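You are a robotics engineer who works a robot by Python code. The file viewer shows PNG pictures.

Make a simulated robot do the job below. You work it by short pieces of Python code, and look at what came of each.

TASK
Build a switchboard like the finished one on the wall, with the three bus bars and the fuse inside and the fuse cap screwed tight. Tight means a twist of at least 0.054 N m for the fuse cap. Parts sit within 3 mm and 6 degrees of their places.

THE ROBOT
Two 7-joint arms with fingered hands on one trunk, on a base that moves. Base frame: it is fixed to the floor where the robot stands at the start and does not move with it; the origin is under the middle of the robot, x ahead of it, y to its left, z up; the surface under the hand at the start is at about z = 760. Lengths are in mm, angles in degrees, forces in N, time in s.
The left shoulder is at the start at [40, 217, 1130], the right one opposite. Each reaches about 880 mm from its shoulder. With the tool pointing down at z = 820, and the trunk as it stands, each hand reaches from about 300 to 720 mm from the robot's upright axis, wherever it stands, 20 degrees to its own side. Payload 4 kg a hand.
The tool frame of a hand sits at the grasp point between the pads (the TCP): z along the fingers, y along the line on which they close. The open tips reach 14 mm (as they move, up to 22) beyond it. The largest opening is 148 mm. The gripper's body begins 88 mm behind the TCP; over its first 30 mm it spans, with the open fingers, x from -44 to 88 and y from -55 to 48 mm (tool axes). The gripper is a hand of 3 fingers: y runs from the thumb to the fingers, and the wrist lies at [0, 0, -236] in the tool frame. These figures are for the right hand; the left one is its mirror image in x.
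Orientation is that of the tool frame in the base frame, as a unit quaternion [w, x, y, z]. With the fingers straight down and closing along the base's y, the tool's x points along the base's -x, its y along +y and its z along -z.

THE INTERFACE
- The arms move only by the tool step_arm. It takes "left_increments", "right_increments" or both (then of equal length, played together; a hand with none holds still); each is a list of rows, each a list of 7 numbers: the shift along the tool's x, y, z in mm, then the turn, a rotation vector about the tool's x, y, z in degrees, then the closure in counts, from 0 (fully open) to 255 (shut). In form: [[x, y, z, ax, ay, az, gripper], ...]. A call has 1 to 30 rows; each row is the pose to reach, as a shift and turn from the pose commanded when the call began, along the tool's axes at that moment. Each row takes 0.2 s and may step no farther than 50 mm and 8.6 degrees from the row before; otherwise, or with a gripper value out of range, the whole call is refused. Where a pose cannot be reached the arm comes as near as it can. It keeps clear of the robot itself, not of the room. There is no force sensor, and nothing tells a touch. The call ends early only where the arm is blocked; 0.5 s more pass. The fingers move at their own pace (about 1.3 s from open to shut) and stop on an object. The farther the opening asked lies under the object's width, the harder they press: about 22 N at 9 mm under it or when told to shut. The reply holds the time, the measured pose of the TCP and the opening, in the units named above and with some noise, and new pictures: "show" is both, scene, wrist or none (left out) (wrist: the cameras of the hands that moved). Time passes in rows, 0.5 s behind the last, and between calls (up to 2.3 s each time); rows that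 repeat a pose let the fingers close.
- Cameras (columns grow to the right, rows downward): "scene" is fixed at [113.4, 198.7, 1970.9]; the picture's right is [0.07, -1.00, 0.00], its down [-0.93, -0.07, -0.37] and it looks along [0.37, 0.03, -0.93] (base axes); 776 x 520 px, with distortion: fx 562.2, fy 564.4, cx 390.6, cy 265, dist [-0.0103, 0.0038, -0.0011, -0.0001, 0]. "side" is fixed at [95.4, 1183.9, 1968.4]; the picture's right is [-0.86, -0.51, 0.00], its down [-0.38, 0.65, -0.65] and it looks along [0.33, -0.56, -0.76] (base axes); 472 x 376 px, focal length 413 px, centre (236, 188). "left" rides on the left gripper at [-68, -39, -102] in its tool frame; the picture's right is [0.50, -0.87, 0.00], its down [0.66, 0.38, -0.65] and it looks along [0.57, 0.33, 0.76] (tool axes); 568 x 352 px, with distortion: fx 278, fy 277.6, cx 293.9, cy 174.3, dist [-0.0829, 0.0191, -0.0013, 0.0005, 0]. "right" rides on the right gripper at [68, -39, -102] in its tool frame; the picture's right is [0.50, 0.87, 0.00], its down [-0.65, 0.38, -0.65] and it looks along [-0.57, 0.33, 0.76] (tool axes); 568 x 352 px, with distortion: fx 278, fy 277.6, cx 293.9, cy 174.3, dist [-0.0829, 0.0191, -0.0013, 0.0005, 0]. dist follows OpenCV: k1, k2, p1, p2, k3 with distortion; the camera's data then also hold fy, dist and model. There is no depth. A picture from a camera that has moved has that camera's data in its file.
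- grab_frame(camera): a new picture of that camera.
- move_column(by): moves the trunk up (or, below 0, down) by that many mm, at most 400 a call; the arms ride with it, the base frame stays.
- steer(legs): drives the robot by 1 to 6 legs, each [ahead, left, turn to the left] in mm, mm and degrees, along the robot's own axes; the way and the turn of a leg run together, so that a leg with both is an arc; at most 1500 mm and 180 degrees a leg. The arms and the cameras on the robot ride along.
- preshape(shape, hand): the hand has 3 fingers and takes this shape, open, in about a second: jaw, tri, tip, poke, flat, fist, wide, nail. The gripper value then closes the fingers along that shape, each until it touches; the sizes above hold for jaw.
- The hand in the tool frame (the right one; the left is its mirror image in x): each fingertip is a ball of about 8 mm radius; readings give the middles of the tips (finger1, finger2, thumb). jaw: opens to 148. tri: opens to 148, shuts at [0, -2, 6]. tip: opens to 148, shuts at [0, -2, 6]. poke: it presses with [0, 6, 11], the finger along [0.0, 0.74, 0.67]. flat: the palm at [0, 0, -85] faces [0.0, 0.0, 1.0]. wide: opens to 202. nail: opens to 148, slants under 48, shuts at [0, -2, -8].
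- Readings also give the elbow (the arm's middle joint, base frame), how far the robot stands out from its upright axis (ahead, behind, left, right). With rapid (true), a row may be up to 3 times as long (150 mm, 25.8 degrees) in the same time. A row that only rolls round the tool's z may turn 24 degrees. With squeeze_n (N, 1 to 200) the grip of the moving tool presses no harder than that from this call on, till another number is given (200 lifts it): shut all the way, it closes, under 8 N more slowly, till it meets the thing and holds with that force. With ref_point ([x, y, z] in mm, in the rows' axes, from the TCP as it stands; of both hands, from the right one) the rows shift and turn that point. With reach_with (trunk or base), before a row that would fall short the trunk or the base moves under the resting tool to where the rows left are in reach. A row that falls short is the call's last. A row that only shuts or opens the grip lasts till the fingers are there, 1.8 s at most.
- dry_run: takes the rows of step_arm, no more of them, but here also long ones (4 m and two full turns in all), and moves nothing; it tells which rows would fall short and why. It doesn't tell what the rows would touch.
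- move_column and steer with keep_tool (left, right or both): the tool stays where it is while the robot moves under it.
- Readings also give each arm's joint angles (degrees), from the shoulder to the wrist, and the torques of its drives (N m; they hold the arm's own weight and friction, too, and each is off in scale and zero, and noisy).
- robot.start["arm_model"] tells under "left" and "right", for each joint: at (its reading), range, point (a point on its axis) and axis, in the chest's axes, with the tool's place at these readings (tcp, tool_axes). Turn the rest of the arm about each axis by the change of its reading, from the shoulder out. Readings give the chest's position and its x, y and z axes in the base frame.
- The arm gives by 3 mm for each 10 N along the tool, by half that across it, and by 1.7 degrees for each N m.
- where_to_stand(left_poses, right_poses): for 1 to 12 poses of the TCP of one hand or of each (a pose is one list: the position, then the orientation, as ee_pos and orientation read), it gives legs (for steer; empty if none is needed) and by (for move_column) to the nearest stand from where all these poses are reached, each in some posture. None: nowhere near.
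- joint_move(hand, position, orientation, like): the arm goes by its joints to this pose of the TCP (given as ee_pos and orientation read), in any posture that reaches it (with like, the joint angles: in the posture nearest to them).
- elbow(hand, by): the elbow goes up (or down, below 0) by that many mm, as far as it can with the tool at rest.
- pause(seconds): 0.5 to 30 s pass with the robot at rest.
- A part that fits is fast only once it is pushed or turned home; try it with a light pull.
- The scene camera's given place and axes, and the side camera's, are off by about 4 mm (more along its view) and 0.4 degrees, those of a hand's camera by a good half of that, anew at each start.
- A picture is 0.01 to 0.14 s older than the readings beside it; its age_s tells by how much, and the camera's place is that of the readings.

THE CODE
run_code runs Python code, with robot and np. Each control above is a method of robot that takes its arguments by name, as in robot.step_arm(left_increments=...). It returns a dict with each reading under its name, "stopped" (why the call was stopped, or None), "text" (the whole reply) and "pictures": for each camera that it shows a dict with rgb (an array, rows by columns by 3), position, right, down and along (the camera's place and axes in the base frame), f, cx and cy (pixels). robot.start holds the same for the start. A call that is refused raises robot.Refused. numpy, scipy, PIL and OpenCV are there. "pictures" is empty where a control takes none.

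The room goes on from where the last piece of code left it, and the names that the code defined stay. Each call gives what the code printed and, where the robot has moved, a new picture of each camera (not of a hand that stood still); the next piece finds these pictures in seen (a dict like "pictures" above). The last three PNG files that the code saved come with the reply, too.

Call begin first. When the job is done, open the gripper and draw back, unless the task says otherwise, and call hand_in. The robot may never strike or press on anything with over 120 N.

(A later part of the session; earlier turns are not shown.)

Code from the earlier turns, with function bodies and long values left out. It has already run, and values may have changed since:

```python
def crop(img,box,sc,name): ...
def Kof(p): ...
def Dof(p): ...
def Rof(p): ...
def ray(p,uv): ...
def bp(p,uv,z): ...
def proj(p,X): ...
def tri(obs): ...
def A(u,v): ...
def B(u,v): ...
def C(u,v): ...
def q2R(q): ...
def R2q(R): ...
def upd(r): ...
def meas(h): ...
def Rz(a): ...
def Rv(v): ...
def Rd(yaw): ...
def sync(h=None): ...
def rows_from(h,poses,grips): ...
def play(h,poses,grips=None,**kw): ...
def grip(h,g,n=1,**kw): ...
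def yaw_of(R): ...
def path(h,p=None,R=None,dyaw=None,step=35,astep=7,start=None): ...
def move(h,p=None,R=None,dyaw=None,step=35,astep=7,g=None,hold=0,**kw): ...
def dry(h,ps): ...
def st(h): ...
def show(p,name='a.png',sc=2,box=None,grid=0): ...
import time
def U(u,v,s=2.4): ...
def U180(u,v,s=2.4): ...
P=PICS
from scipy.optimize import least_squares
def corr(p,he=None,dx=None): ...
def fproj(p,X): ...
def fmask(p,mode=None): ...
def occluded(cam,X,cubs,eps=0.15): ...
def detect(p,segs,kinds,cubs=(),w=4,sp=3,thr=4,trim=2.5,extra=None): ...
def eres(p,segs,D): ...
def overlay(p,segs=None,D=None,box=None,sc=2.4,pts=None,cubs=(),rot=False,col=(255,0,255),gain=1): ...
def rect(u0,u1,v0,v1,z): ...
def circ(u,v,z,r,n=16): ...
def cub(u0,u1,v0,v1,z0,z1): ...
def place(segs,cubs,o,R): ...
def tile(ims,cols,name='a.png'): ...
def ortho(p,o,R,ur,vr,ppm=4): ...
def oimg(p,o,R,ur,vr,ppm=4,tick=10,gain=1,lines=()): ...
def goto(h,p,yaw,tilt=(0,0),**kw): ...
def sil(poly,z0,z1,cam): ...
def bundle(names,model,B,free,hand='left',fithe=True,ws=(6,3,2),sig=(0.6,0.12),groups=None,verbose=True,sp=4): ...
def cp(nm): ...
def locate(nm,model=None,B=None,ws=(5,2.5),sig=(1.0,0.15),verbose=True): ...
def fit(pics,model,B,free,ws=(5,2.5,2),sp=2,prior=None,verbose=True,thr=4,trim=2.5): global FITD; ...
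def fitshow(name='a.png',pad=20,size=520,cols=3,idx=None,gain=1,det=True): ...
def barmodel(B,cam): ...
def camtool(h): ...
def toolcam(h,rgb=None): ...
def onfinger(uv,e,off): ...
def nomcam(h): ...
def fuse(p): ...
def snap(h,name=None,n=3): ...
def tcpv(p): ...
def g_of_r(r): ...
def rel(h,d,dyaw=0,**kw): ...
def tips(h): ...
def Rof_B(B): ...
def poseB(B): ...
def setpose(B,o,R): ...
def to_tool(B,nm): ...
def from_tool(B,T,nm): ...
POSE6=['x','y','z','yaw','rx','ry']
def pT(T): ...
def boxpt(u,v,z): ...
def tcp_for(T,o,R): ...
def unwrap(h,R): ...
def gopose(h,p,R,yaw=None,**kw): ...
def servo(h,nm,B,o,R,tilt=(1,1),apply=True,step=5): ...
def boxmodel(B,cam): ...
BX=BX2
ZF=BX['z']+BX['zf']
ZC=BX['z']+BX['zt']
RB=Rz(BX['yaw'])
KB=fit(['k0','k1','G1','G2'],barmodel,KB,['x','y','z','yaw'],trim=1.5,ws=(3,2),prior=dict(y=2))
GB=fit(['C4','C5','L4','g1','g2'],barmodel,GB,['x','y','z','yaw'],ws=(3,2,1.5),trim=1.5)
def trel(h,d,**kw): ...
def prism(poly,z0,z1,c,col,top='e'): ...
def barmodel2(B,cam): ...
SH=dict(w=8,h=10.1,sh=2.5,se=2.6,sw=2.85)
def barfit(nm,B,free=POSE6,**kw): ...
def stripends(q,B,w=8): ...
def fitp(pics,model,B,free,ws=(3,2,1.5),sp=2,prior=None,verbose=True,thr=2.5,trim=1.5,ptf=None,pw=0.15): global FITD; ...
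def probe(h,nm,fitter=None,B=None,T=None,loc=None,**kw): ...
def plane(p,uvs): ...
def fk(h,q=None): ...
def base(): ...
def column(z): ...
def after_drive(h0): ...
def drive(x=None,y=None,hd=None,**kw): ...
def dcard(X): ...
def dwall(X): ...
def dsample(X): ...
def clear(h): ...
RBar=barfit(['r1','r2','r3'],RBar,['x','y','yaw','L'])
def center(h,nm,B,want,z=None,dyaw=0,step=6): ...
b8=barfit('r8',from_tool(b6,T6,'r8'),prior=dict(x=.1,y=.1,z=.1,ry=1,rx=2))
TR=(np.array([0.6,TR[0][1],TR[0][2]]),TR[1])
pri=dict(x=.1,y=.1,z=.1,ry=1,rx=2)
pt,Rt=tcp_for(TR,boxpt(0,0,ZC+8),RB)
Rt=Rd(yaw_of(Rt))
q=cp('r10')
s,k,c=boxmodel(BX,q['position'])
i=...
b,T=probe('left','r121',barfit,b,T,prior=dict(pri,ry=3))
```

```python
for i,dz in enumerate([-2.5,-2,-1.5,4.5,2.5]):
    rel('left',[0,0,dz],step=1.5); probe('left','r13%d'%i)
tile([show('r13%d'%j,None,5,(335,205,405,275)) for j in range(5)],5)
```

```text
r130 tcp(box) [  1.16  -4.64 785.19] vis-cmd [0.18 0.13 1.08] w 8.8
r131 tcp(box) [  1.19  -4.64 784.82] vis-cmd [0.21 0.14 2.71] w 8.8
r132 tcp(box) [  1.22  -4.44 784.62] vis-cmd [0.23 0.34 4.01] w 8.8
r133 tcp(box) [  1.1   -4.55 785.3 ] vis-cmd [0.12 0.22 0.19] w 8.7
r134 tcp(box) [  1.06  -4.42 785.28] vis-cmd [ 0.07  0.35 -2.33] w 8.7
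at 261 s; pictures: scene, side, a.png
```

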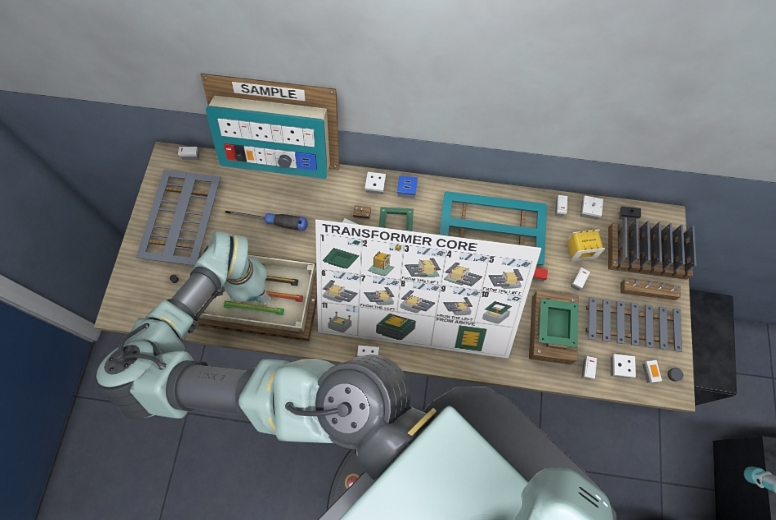

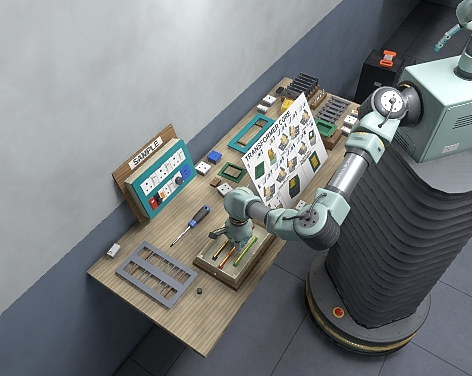

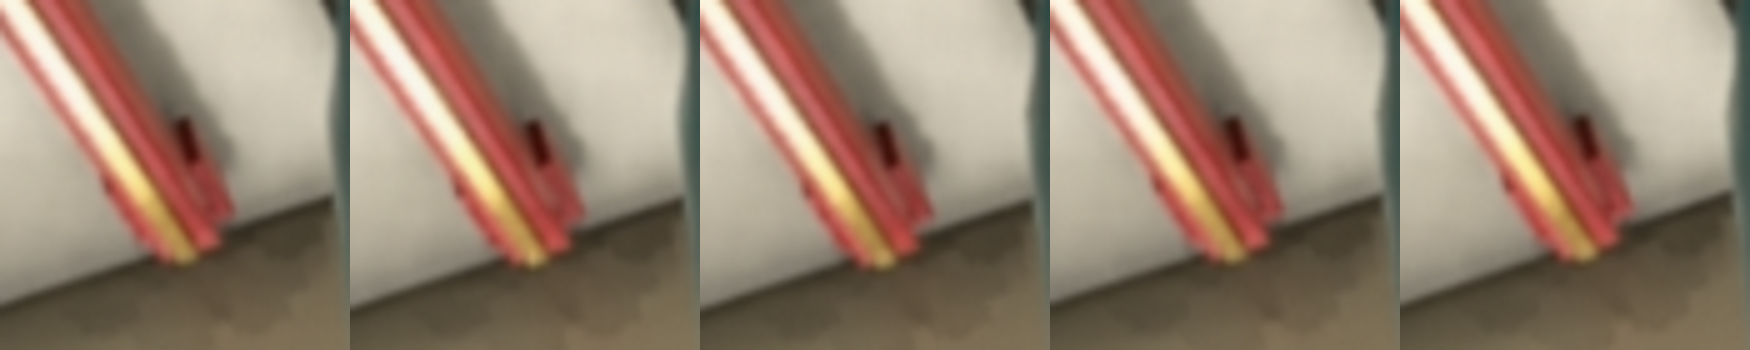

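```python
rel('left',[0,0,-2.4],step=2); grip('left',g_of_r(19),2); rel('left',[0,0,25],step=8); rel('left',[0,0,60],step=20)
goto('left',[460,535,890],150,g=0); goto('left',[450,535,890],206); snap('left','b1'); locate('b1')
goto('left',[505,535,890],26); snap('left','b2'); locate('b2')
for nm,B_,v,L in (('green',dict(GB,**SH,ecol=(1,0,0)),-36,127),('red',dict(RBar,ecol=(0,1,0)),0,199.3),('black',KB,36,163.2)):
    b=barfit(['b1','b2'],dict(setpose(B_,boxpt(0,v,ZF),RB),L=L),['x','y','z','yaw','ry'],verbose=False,prior={}); print(nm,(poseB(b)[0]-boxpt(0,0,0))@RB,b['yaw']-BX['yaw'],b['ry'],b['_med'])
tile([show(n,None,2.2,(90,0,480,230)) for n in ('b1','b2')],2)
goto('left',[440,470,1100],100)
drive(30,100,-20); drive(48,400,-20); column(1160); st('left'); st('right')
```

```text
locate b1 340 med 0.07 dx [ 0.2   0.26  0.93 -0.03  0.07 -0.03] sd [0.06 0.17 0.08]
locate b2 352 med 0.07 dx [-1.24  0.81  0.21 -0.04 -0.12 -0.01] sd [0.06 0.16 0.07]
green [ -0.12 -35.84 772.07] 0.07716067584530606 -0.06579876962692366 0.19177510116529878
red [ -0.09  -0.01 771.86] 0.0021064083095581054 -0.09653844806587782 0.18287201912611803
black [ -0.11  35.9  771.82] -0.1434040703425552 -0.24421361812759698 0.242046795934444
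base [ 33.5 104.2 -20.4] edge gap 293.7712
base [ 44.1 401.6 -19.8] edge gap 305.7736
left p [294.8 889.7 992.9] yaw 120.8 tilt [-0.04  0.16] err [0. 0. 0.] [0. 0. 0.] w 147.4 
   q [65.1, 140.6, -73.7, 129.6, -103.2, 93.2, 13.1] elbow [16.7, 909.6, 1282.5] chest [43.4, 399.5, 1160.2] base [44.0, 401.5, -19.8]
right p [ 226.2   41.8 1095. ] yaw 9.9 tilt [0. 0.] err [0. 0. 0.] [0. 0. 0.] w 147.8 
   q [110.6, 62.2, -73.6, 135.0, -108.0, 135.0, 88.7] elbow [68.7, -166.8, 1237.2] chest [43.4, 399.5, 1160.2] base [44.0, 401.5, -19.8]
at 286 s; pictures: scene, right, left, side, a.png
```

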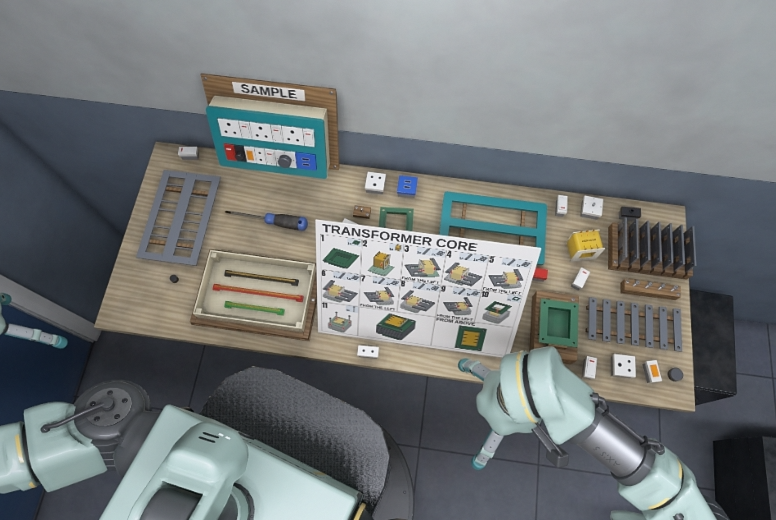

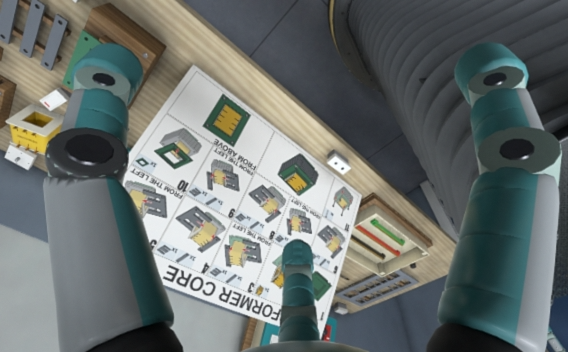

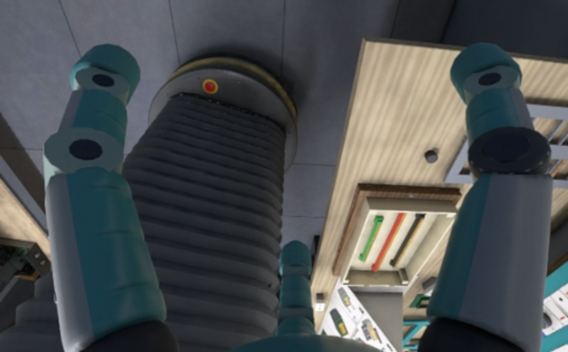

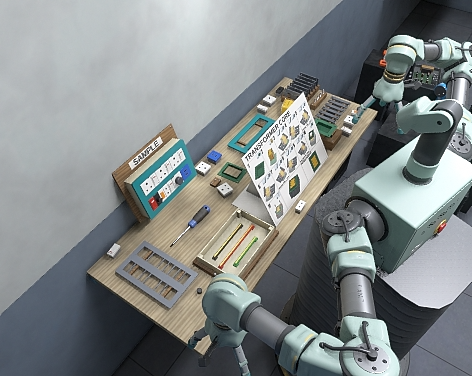

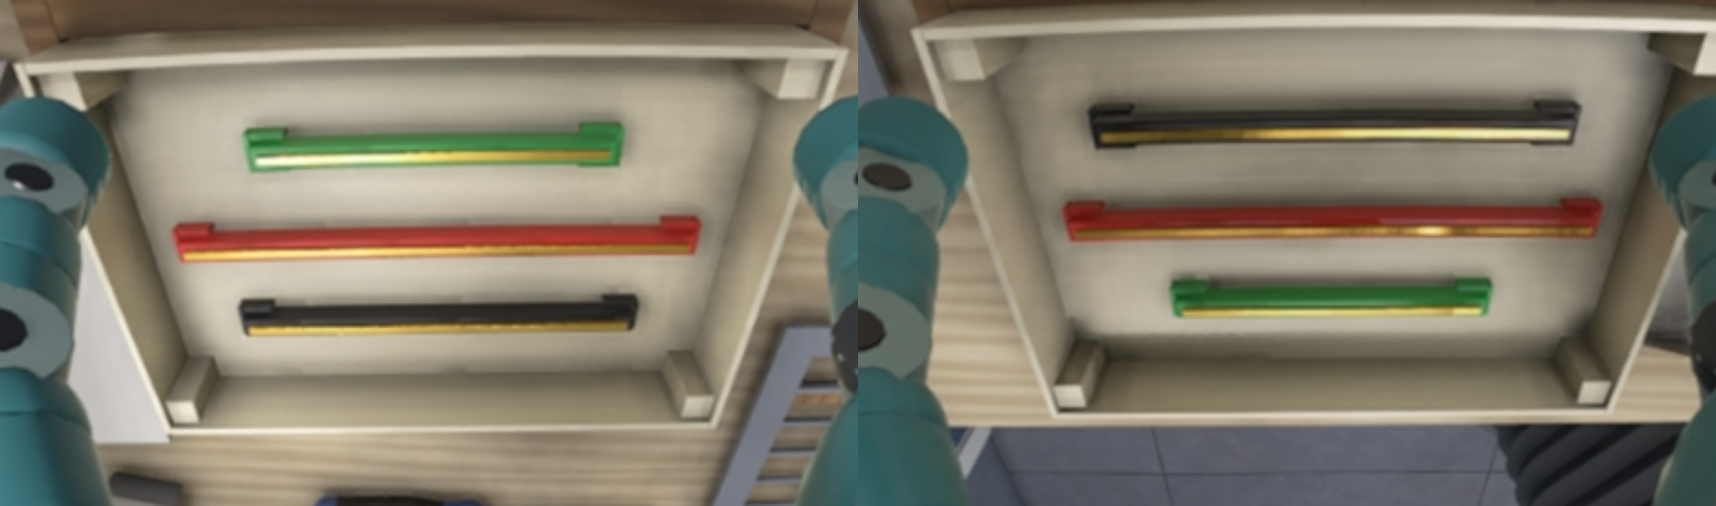

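```python
goto('left',[520,760,960],160); st('left')
for nm,p,y in [('h0',[600,745,900],210),('h1',[650,770,880],120),('h2',[650,760,900],40),('h3',[630,750,845],178)]:
    r=goto('left',p,y); clear('left'); snap('left',nm)
st('left')
o=np.array([658,745,775]); 
tile([oimg(cp(n),o,Rz(-3),(-130,130),(-85,85),3,tick=20) for n in ('h0','h1','h2','h3')],2)
```

```text
left p [518.  761.2 959.6] yaw 160.0 tilt [-0.13 -0.09] err [-2.   1.2 -0.4] [-0.09  0.13 -0.04] w 147.4 
   q [53.3, 92.7, -47.6, 114.9, -124.6, 115.9, 74.6] elbow [292.1, 928.3, 1174.2] chest [43.1, 399.6, 1159.4] base [44.0, 401.5, -19.8]
   clearance {'upper': (409, 476, 438), 'elbow': (478, 451, 413), 'fore': (338, 231, 175), 'wrist': (316, 219, 148), 'palm': (322, 228, 134), 'cam': (345, 334, 232)}
   clearance {'upper': (402, 448, 405), 'elbow': (451, 423, 380), 'fore': (368, 182, 144), 'wrist': (349, 170, 120), 'palm': (358, 179, 110), 'cam': (465, 211, 205)}
   clearance {'upper': (403, 445, 407), 'elbow': (453, 420, 382), 'fore': (362, 183, 144), 'wrist': (340, 171, 118), 'palm': (347, 180, 106), 'cam': (413, 130, 108)}
   clearance {'upper': (402, 458, 409), 'elbow': (452, 433, 384), 'fore': (338, 202, 139), 'wrist': (324, 190, 114), 'palm': (334, 199, 102), 'cam': (396, 295, 208)}
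left p [630.1 750.5 844.2] yaw 177.9 tilt [-0.   -0.11] err [ 0.1  0.5 -0.8] [-0.11  0.   -0.06] w 147.4 
   q [50.9, 73.0, -53.3, 88.4, -134.8, 107.3, 85.7] elbow [376.2, 875.3, 1094.5] chest [44.9, 398.9, 1162.7] base [44.0, 401.5, -19.8]
at 303 s; pictures: scene, left, side, a.png
```

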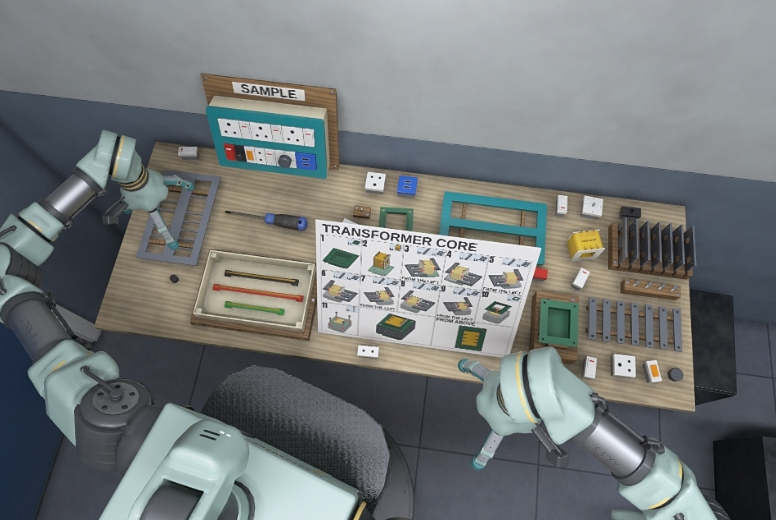

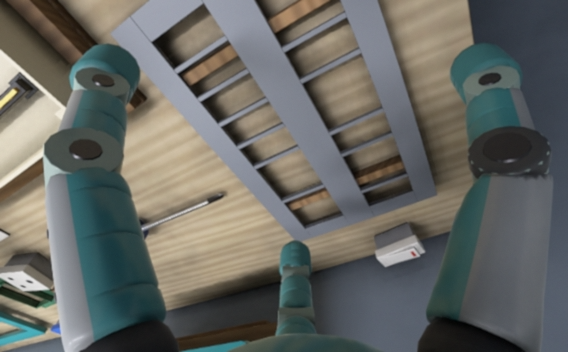

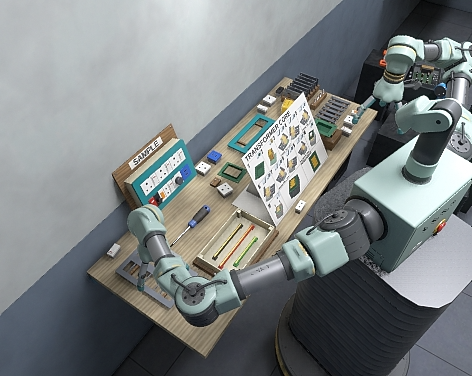

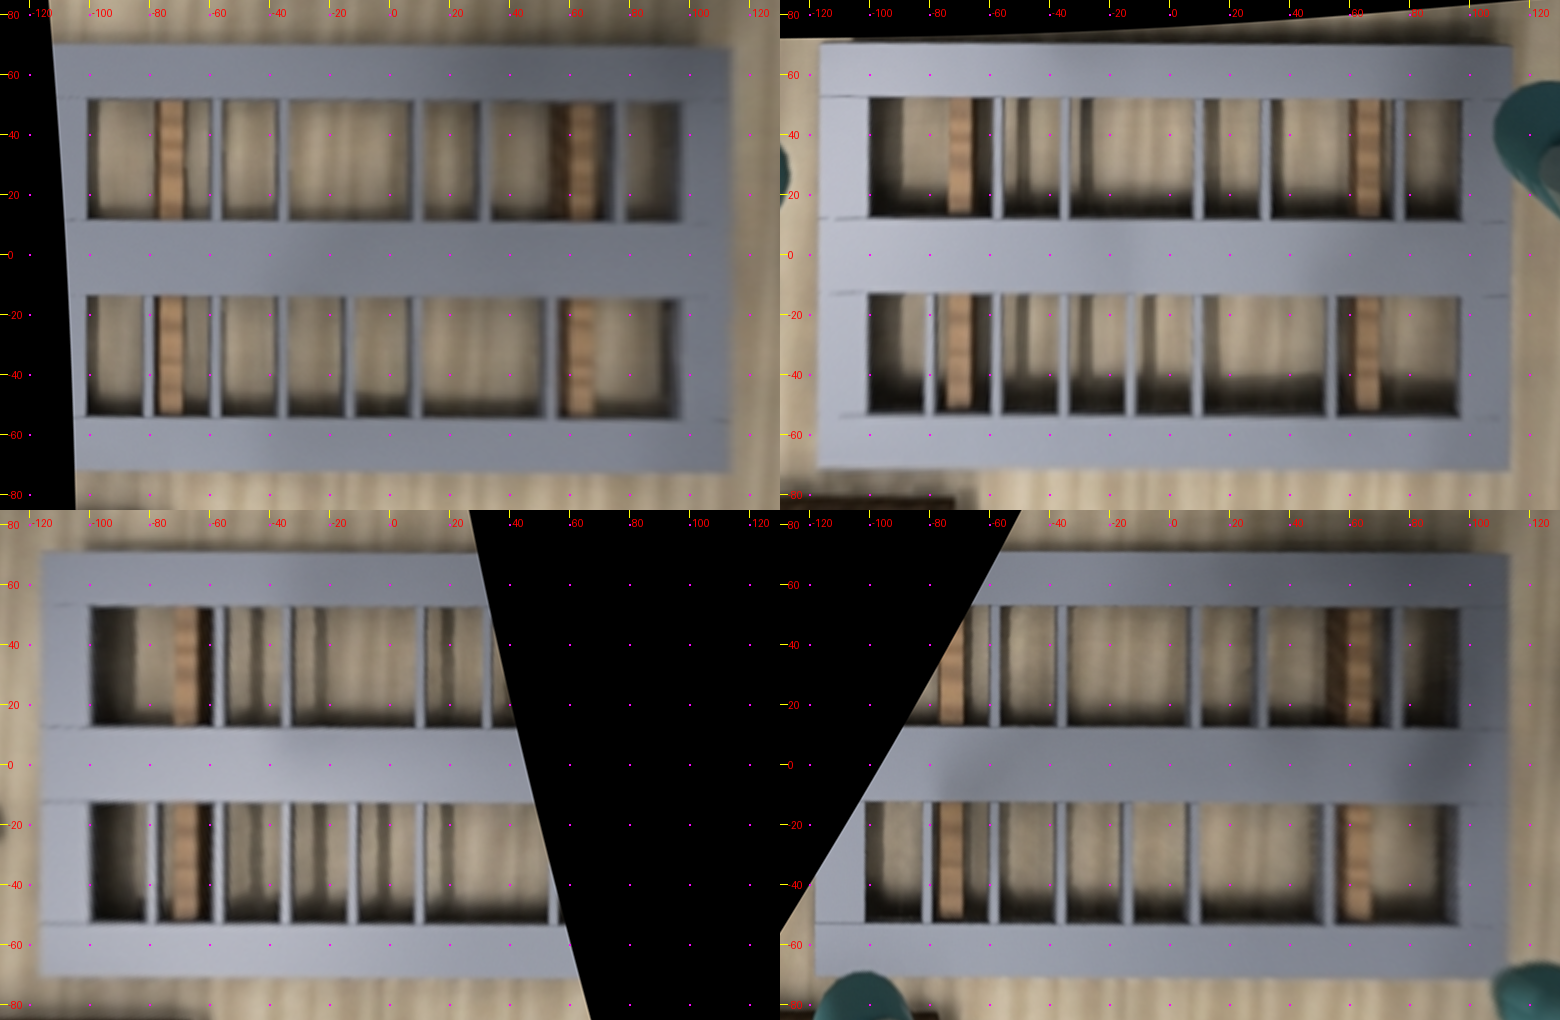

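```python
TOP=[2,1,2,1,2,1]; BOT=[1,1,1,1,1,2,2]
def cells(pitch=22.5,rv=32.5):
    out=[]
    for row,v in ((TOP,rv),(BOT,-rv)):
        a=-4.5
        for n in row: out.append(((a+n/2)*pitch,v,n)); a+=n
    return out
BLU=(-.8,0,.9)
def gridmodel(B,cam):
    o,R=poseB(B); c=(cam-o)@R; a=B['a']; b=B['b']; col=B.get('col',BLU)
    segs,kinds=prism([(-a,-b),(a,-b),(a,b),(-a,b)],-B['t'],0,c,B.get('ocol',col),'e')
    for i,(u,v,n) in enumerate(cells(B['pitch'],B['rv'])):
        hw=(n*B['pitch']-B['dv'])/2; hh=B['hh']
        s,k=prism([(u-hw,v-hh),(u-hw,v+hh),(u+hw,v+hh),(u+hw,v-hh)],-B['t'],0,c,col,B.get('top','+'))
        if i in B.get('skip',()): k=[None]*len(k)
        segs+=s; kinds+=k
    segs,cubs=place(segs,[],o,R); return segs,kinds,cubs
GR=dict(x=656.5,y=745,z=775.5,yaw=-3.3,rx=0,ry=0,a=115.5,b=71,t=3,pitch=22.5,rv=32.5,dv=3,hh=20.5)
def bundle2(names,model,B,free,ws=(4,2,1.5),sig=(0.45,0.08),thr=2.5,sp=3,verbose=True,fixed=()):
    n=len(names); dx=np.array([P[nm].get('dx',np.zeros(6)) for nm in names]); B=dict(B); dx0=np.array([dx[i] if nm in fixed else np.zeros(6) for i,nm in enumerate(names)])
    sg=np.array([np.repeat(sig,3)*(0.1 if nm in fixed else 1) for nm in names])
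    for w in ws:
        Ds=[];cams=[]
        for i,nm in enumerate(names):
            cp(nm); q=corr(P[nm],None,dx[i]); s,k,c=model(B,q['position']); Ds.append(detect(q,s,k,c,w=w,sp=sp,thr=thr,trim=2)); cams.append(q['position'])
        def res(x):
            B2=dict(B); B2.update({k:B[k]+v for k,v in zip(free,x)}); d=x[len(free):].reshape(n,6); r=[]
            for i,nm in enumerate(names):
                e=eres(corr(P[nm],None,d[i]),model(B2,cams[i])[0],Ds[i])/0.5; r.append(np.sign(e)*np.sqrt(np.log1p(e**2)))
            return np.concatenate(r+[((d-dx0)/sg).ravel(),x[:len(free)]/10])
        so=least_squares(res,np.r_[np.zeros(len(free)),dx.ravel()],max_nfev=12); B.update({k:float(B[k]+v) for k,v in zip(free,so.x)}); dx=so.x[len(free):].reshape(n,6)
    sd_=np.sqrt(np.diag(np.linalg.inv(so.jac.T@so.jac)))
    for nm,d in zip(names,dx): P[nm]['dx']=d
    qs=[cp(nm) for nm in names]
    if verbose:
        es=[eres(q,model(B,q['position'])[0],D) for q,D in zip(qs,Ds)]
        print('bundle n',[len(e) for e in es],'med',[round(float(np.median(np.abs(e))),2) if len(e) else None for e in es],' '.join('%s=%.2f(%.2f)'%(k,B[k],s) for k,s in zip(free,sd_)),'max dx',np.abs(dx).max(0))
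    global FITD; FITD=(qs,Ds,model,B)
    return B
t0=time.time()
GR=bundle2(['h0','h1','h2','h3','G1','G2'],gridmodel,GR,['x','y','z','yaw','a','b','t','pitch','rv','dv','hh'],fixed=('G1','G2'))
print(time.time()-t0)
fitshow(idx=[1,3],size=900,det=False,pad=8)
def postmodel(B,cam):
    o=np.array([BX['x'],BX['y'],0]); segs=[];kinds=[]
    for su in (-1,1):
        for sv in (-1,1):
            u0,u1=sorted([su*B['pu'],su*117]); v0,v1=sorted([sv*B['pv'],sv*72]); segs+=rect(u0,u1,v0,v1,B['pz']); kinds+=['+']*4
    return place(segs,[],o,RB)[0],kinds,boxmodel(BX,cam)[2]
PB=fitp(['C1','C2','C4','C5','C6','C7','C8','C10','b1','b2','G1','G2'],postmodel,dict(x=0,y=0,z=0,yaw=0,pu=105,pv=60,pz=802),['pu','pv','pz'],ws=(4,2,1.5))
```

```text
bundle n [952, 1260, 871, 1284, 669, 655] med [0.13, 0.16, 0.14, 0.15, 0.19, 0.22] x=656.03(0.19) y=744.42(0.09) z=773.82(0.14) yaw=-3.21(0.02) a=116.40(0.10) b=71.51(0.06) t=1.41(0.04) pitch=22.49(0.02) rv=33.02(0.03) dv=3.18(0.02) hh=20.43(0.02) max dx [0.91 0.93 0.58 0.07 0.08 0.07]
12.412318468093872
fit n [48, 61, 24, 28, 25, 44, 63, 36, 63, 77, 20, 31] med [0.14, 0.19, 0.33, 0.13, 0.13, 0.2, 0.2, 0.14, 0.09, 0.18, 0.26, 0.17] pu=105.08(0.04) pv=59.93(0.04) pz=801.54(0.04)
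at 303 s; pictures: a.png
```

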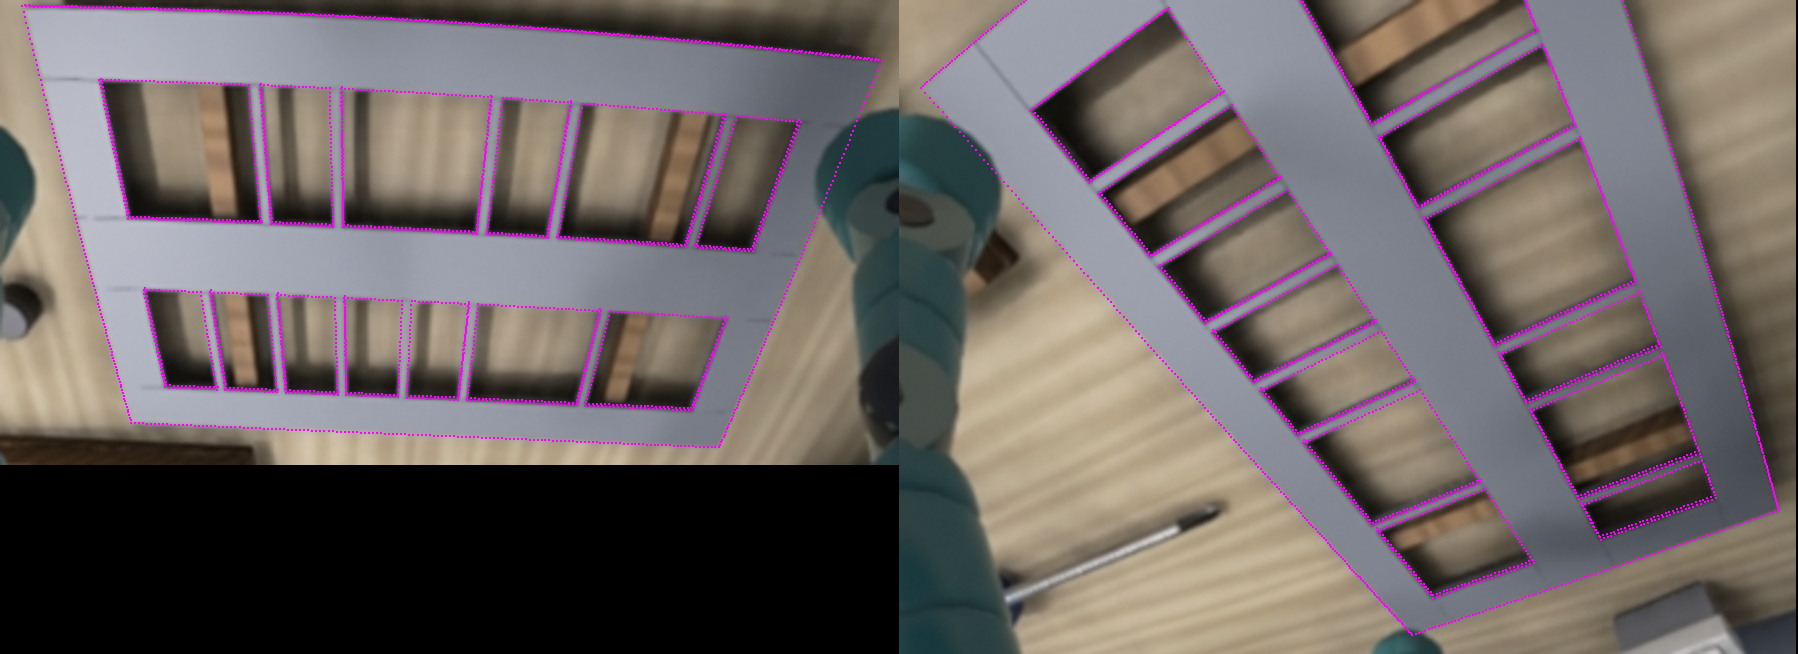

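```python
GR.update(t=2.0)
def gridfit(nm,B,free=POSE6,**kw):
    kw.setdefault('sp',3); kw.setdefault('trim',2); return fitp([nm] if isinstance(nm,str) else nm,gridmodel,B,free,**kw)
o,R=poseB(GR); tg=o+R@np.array([22.8,6.9,0])
goto('left',[640,750,900],90,g=g_of_r(33)); goto('left',[tg[0],tg[1],860],GR['yaw']); goto('left',[tg[0],tg[1],800],GR['yaw'],step=15); st('left'); clear('left'); snap('left','h4')
b=gridfit('h4',GR,['x','y','yaw']); pT(to_tool(b,'h4'))
center('left','h4',b,(22.8,-6.9),789); snap('left','h5'); b=gridfit('h5',b,['x','y','yaw','z']); pT(to_tool(b,'h5')); tips('left')
fitshow(size=1000,det=False)
```

```text
left p [679.4 749.7 799.3] yaw -3.3 tilt [-0.01 -0.23] err [ 0.22 -0.34 -0.7 ] [-0.23  0.01 -0.11] w 50.3 
   q [65.8, 65.9, -76.8, 70.8, -124.1, 93.4, -96.8] elbow [415.1, 838.4, 1096.4] chest [44.7, 399.1, 1161.4] base [44.0, 401.5, -19.8]
   clearance {'upper': (385, 415, 358), 'elbow': (407, 390, 333), 'fore': (348, 152, 93), 'wrist': (336, 140, 70), 'palm': (350, 150, 64), 'cam': (381, 108, 34)}
fit n [977] med [0.18] x=655.80(0.02) y=744.05(0.02) yaw=-3.26(0.02)
   in tool: o [22.59 -7.12 24.98] rot [ 0.2  -0.05 -0.02]
   center shift [ 0.2  -0.23 -9.76]
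fit n [1021] med [0.21] x=656.19(0.01) y=743.80(0.02) yaw=-3.26(0.01) z=774.37(0.03)
   in tool: o [22.87 -6.8  14.79] rot [0.15 0.06 0.01]
  w 50.3 tips [[-29.6, 16.9, 5.8], [28.3, 17.1, 6.2], [0.5, -33.0, 5.9]] r [34.08 33.07 33.  ] tcp-cmd [-0.08 -0.61 -1.14]
at 313 s; pictures: scene, left, side, a.png
```

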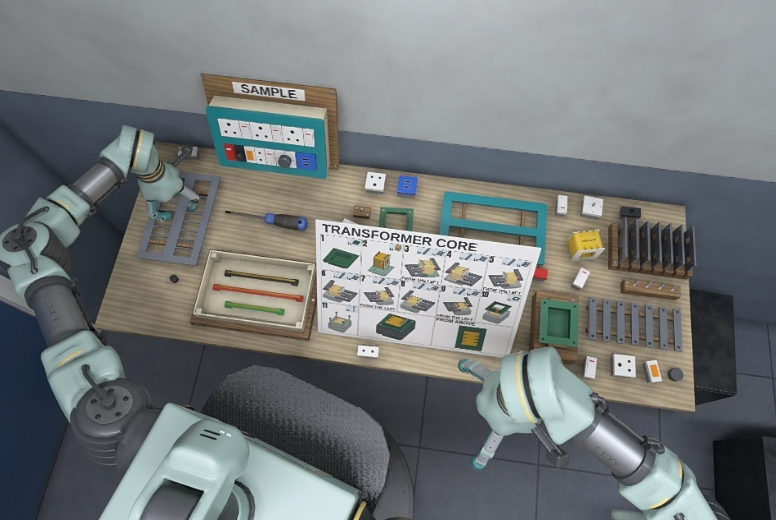

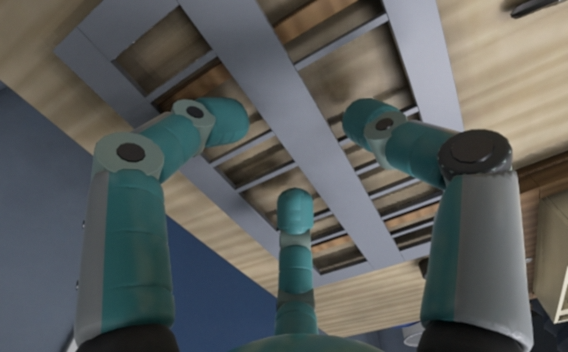

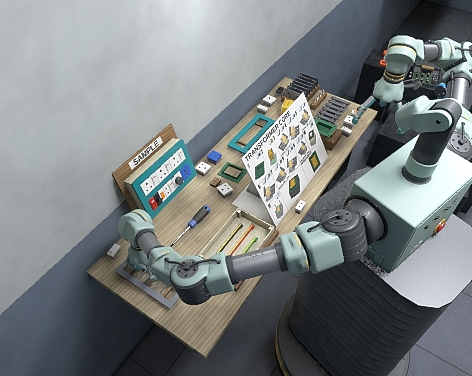

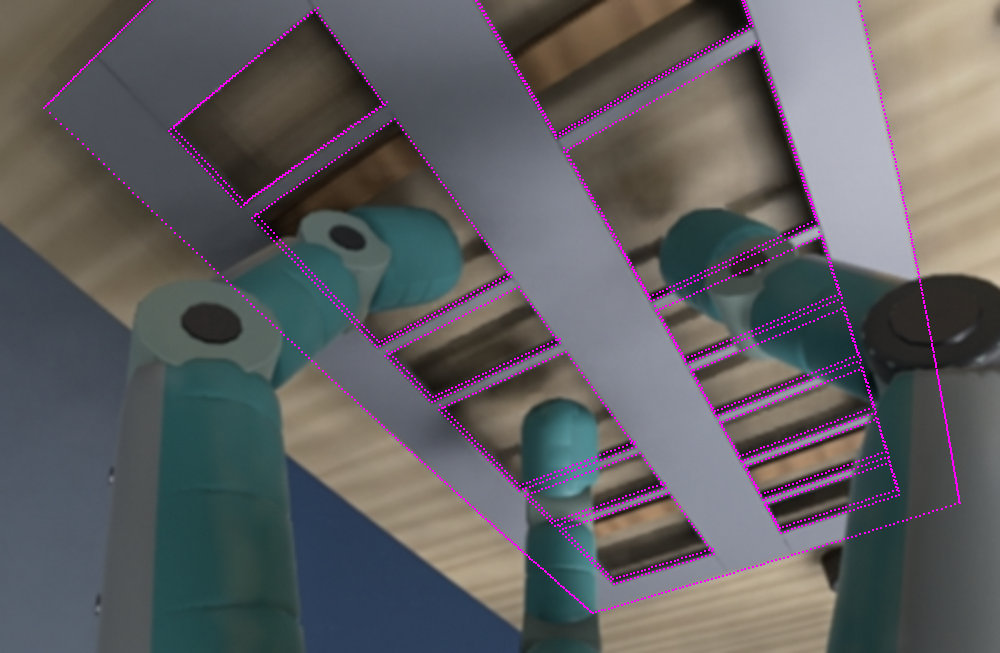

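```python
rel('left',[0,0,-10.2],step=3); snap('left','h6'); b=gridfit('h6',b,['x','y','yaw','z']); pT(to_tool(b,'h6')); tips('left')
grip('left',255,2,squeeze_n=6); tips('left'); grip('left',255,3,squeeze_n=20); tips('left'); snap('left','h7')
b=gridfit('h7',b,ws=(4,2,1.5)); T=to_tool(b,'h7'); pT(T)
rel('left',[0,0,12],step=4); snap('left','h8'); tips('left')
b=gridfit('h8',from_tool(b,T,'h8'),ws=(4,2,1.5)); T=to_tool(b,'h8'); pT(T)
fitshow(size=1000,det=False)
```

```text
fit n [1034] med [0.2] x=655.97(0.01) y=743.82(0.02) yaw=-3.29(0.01) z=774.23(0.02)
   in tool: o [22.04 -6.51  4.49] rot [0.16 0.01 0.01]
  w 50.3 tips [[-29.6, 16.9, 5.8], [28.3, 17.1, 6.2], [0.5, -33.0, 5.9]] r [34.08 33.07 33.  ] tcp-cmd [-1.08 -1.41 -1.54]
  w 31.7 tips [[-18.6, 10.5, 6.7], [18.0, 10.9, 5.8], [0.2, -25.6, 5.5]] r [21.36 21.04 25.6 ] tcp-cmd [-0.88 -1.41 -1.74]
  w 31.0 tips [[-17.7, 11.1, 6.1], [16.7, 10.0, 6.2], [-0.8, -24.6, 6.6]] r [20.89 19.47 24.61] tcp-cmd [ 0.02 -0.91 -2.54]
fit n [901] med [0.2] x=656.63(0.01) y=742.55(0.02) z=774.27(0.03) yaw=-2.73(0.01) rx=0.21(0.03) ry=-0.05(0.02)
   in tool: o [21.86 -8.11  3.89] rot [ 0.37 -0.02  0.58]
  w 31.6 tips [[-17.7, 11.1, 6.1], [17.0, 10.5, 6.5], [0.1, -25.1, 4.4]] r [20.89 19.98 25.1 ] tcp-cmd [-0.08 -0.31 -0.74]
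fit n [937] med [0.26] x=656.64(0.02) y=743.37(0.02) z=787.39(0.03) yaw=-3.09(0.01) rx=-0.25(0.03) ry=-0.04(0.02)
   in tool: o [21.87 -7.73  3.74] rot [-0.1  -0.03  0.19]
at 320 s; pictures: scene, left, side, a.png
```

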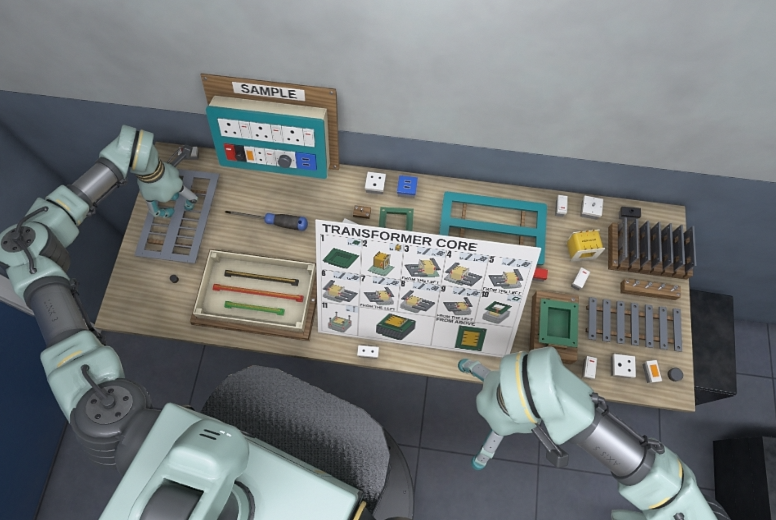

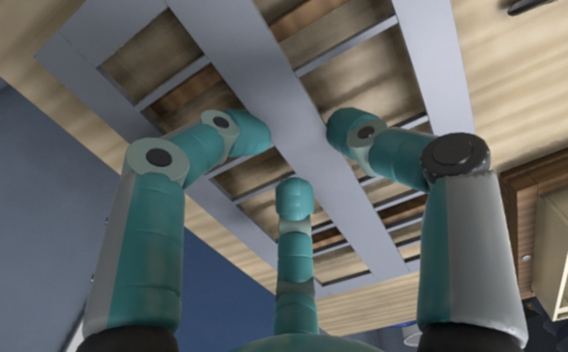

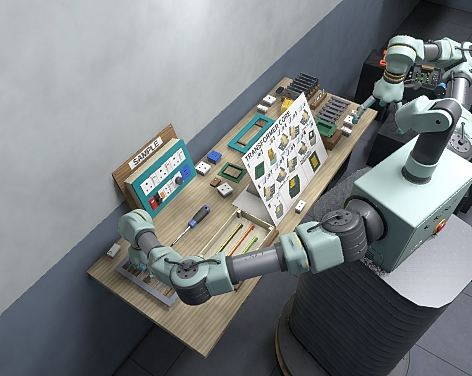

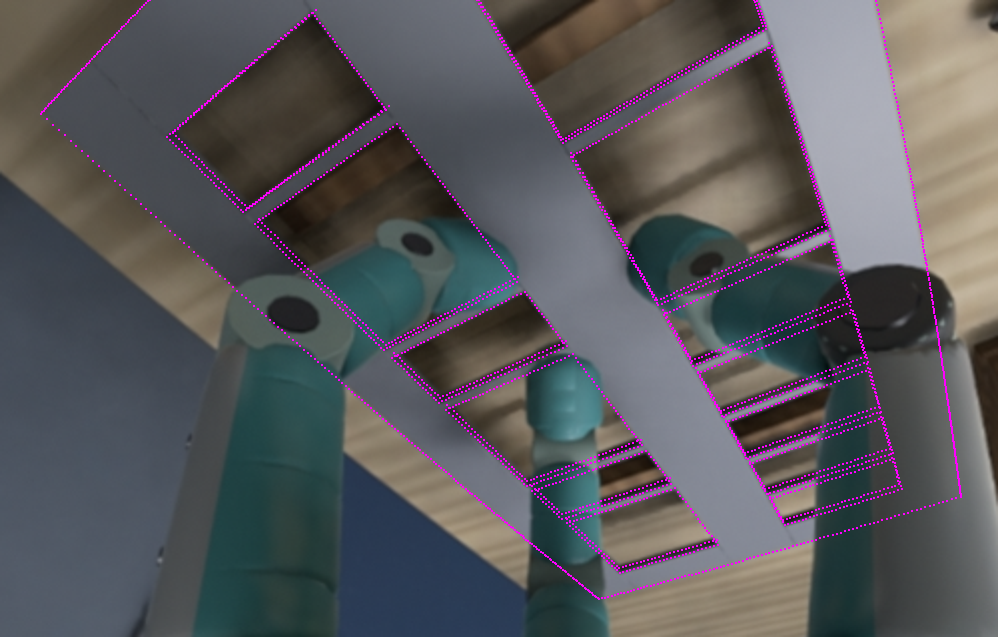

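```python
TG=T
def nestmodel(B,cam):
    o=np.array([BX['x'],BX['y'],0]); c=(cam-o)@RB; a=B['na']; b=B['nb']
    segs=sil([(B['u']-a,B['v']-b),(B['u']+a,B['v']-b),(B['u']+a,B['v']+b),(B['u']-a,B['v']+b)],B['z0'],B['z1'],c)
    return place(segs,[],o,RB)[0],['-']*4,boxmodel(BX,cam)[2]
NB=fitp(['C0','C2','C3','C7','C8','C10','L2','L3','L5','G1','G2','b1','b2'],nestmodel,dict(x=0,y=0,z=0,yaw=0,u=0,v=0,na=130,nb=85,z0=763.3,z1=781),['u','v','na','nb','z1'],ws=(5,3,2),thr=5)
def boxmodel2(B,cam,extra=()):
    s,k,c=boxmodel(B,cam); segs=list(s); kinds=list(k); o=np.array([B['x'],B['y'],0])
    for v,L,col in ((-36,127,(1,0,0)),(0,199.3,(0,1,0)),(36,163.2,(.7,.5,-.2))):
        segs+=list(place(rect(-L/2+2.6,L/2-2.6,v-1.43,v+1.43,784.5),[],o,RB)[0]); kinds+=[col]*4
    return np.array(segs),kinds,list(c)+list(extra)
for n in ('b1','b2'):
    d0=P[n]['dx'].copy(); locate(n,boxmodel2); print(d0)
rel('left',[0,0,60],step=12); goto('left',[520,730,855],-3.2,step=20)
pt,Rt=tcp_for(TG,boxpt(0,0,850),RB); print(pt,yaw_of(Rt))
ps=path('left',[490,600,855],Rd(-93.5),dyaw=-90.3); print(dry('left',ps))
```

```text
fit n [3, 177, 99, 10, 84, 53, 118, 173, 79, 67, 38, 15, 5] med [0.52, 0.32, 1.18, 1.29, 0.74, 0.25, 0.67, 0.3, 0.33, 0.18, 0.66, 0.99, 0.16] u=-0.27(0.03) v=-0.04(0.02) na=132.19(0.06) nb=87.03(0.03) z1=779.07(0.14)
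locate b1 672 med 0.10 dx [ 0.08  0.16  0.91  0.01 -0.01 -0.03] sd [0.06 0.16 0.08]
[ 0.2   0.26  0.93 -0.03  0.07 -0.03]
locate b2 716 med 0.11 dx [-1.23  0.74  0.23 -0.01 -0.12 -0.  ] sd [0.06 0.15 0.07]
[-1.24  0.81  0.21 -0.04 -0.12 -0.01]
[487.45 505.33 853.74] -93.58388100077318
every row is in reach
left fingertips at the last pose, as now bent (base frame): [[499.0, 581.0, 848.0], [502.0, 616.0, 849.0], [465.0, 601.0, 849.0]]
at 323 s; pictures: scene, left, side
```

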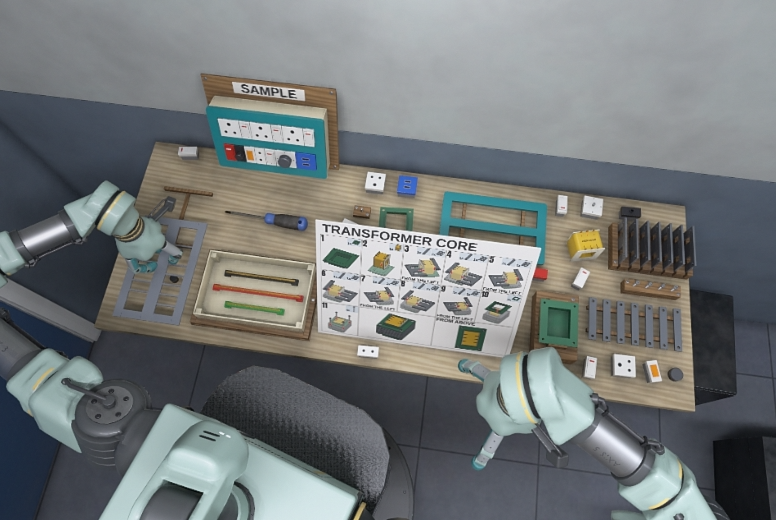

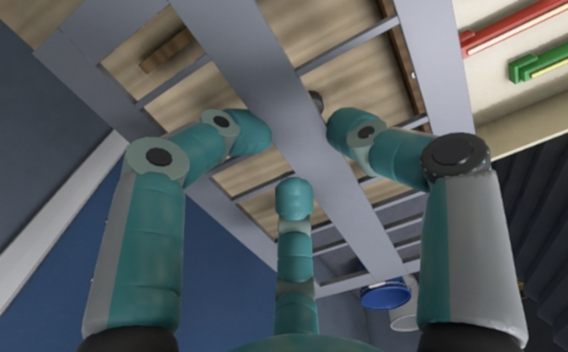

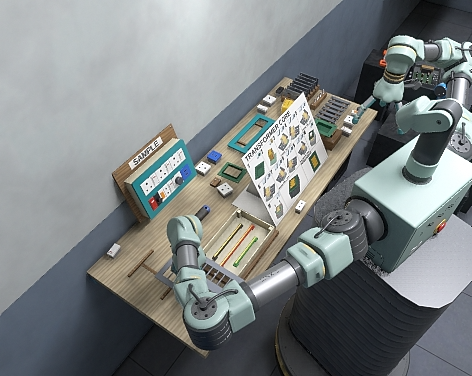

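```python
def gridcubs(B):
    cs=[cub(-116.4,116.4,-12.6,12.6,-3,0),cub(-116.4,116.4,53.4,71.5,-3,0),cub(-116.4,116.4,-71.5,-53.4,-3,0),cub(-116.4,-99.6,-71,71,-3,0),cub(99.6,116.4,-71,71,-3,0)]
    for u,v,n in cells(22.5,33): cs.append(cub(u+n*11.25-1.6,u+n*11.25+1.6,v-21,v+21,-3,0))
    cs=[(c,R,h+0.9) for c,R,h in cs]
    return place([np.zeros((2,3))],cs,*poseB(B))[1]
def locgrid(nm,T,ws=(4,2),verbose=True):
    P[nm].pop('dx',None); b=from_tool(GR,T,nm)
    locate(nm,lambda B,cam: boxmodel2(B,cam,gridcubs(b)),ws=ws,verbose=verbose)
goto('left',[490,600,855],-93.5,step=20,astep=5); st('left'); gopose('left',pt-[0,0,20],Rd(yaw_of(Rt)),step=15); st('left'); clear('left')
snap('left','h9'); GRB=dict(GR,col=(-1,0,1),ocol=(-1,0,1),top='e')
b=gridfit('h9',from_tool(GRB,TG,'h9')); TG=to_tool(b,'h9'); pT(TG); locgrid('h9',TG); b=from_tool(GRB,TG,'h9')
servo('left','h9',b,boxpt(0,0,812),RB,step=6)
snap('left','h10'); b=gridfit('h10',from_tool(GRB,TG,'h10')); T=to_tool(b,'h10'); pT(T); locgrid('h10',T); b=from_tool(GRB,T,'h10')
servo('left','h10',b,boxpt(0,0,812),RB,apply=False)
q=cp('h10'); s,k,c=boxmodel2(BX,q['position'],gridcubs(b)); overlay(q,s,None,None,2.6,cubs=c).save('a.png')
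```

```text
left p [488.1 599.8 853.5] yaw -93.7 tilt [-0.16  0.01] err [-1.9 -0.2 -1.5] [ 0.    0.16 -0.23] w 31.8 
   q [72.7, 72.5, -84.5, 129.0, -132.8, 102.2, -138.6] elbow [394.9, 862.7, 1120.4] chest [45.4, 398.3, 1160.2] base [44.0, 401.5, -19.8]
left p [486.1 504.5 831.1] yaw -93.6 tilt [-0.08 -0.08] err [-1.35 -0.83 -2.64] [-0.08  0.08 -0.06] w 31.8 
   q [71.6, 55.9, -85.7, 126.2, -138.1, 105.6, -126.7] elbow [456.6, 783.0, 1087.9] chest [45.6, 397.8, 1160.2] base [44.0, 401.5, -19.8]
   clearance {'upper': (349, 371, 298), 'elbow': (345, 346, 273), 'fore': (102, 330, 233), 'wrist': (77, 318, 205), 'palm': (76, 328, 189), 'cam': (53, 395, 258)}
fit n [973] med [0.29] x=479.54(0.02) y=526.63(0.02) z=827.72(0.03) yaw=-93.30(0.01) rx=-0.21(0.04) ry=-0.20(0.02)
   in tool: o [21.74 -7.95  3.9 ] rot [-0.06 -0.16  0.36]
locate h9 130 med 0.13 dx [ 0.09  0.84  0.26  0.06 -0.   -0.11] sd [0.12 0.15 0.12]
   servo: err (box axes) [ 0.25 -1.44 16.01] rot to go [0.21 0.14 0.02]
fit n [939] med [0.28] x=481.25(0.02) y=528.43(0.02) z=812.51(0.03) yaw=-93.17(0.01) rx=-0.15(0.04) ry=-0.00(0.02)
   in tool: o [21.68 -7.9   3.68] rot [-0.35 -0.15  0.44]
locate h10 157 med 0.14 dx [-0.39  0.22  0.23  0.08 -0.01 -0.08] sd [0.09 0.1  0.11]
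   servo: err (box axes) [-1.   -0.28  0.77] rot to go [ 0.14 -0.08 -0.14]
at 332 s; pictures: scene, left, side, a.png
```

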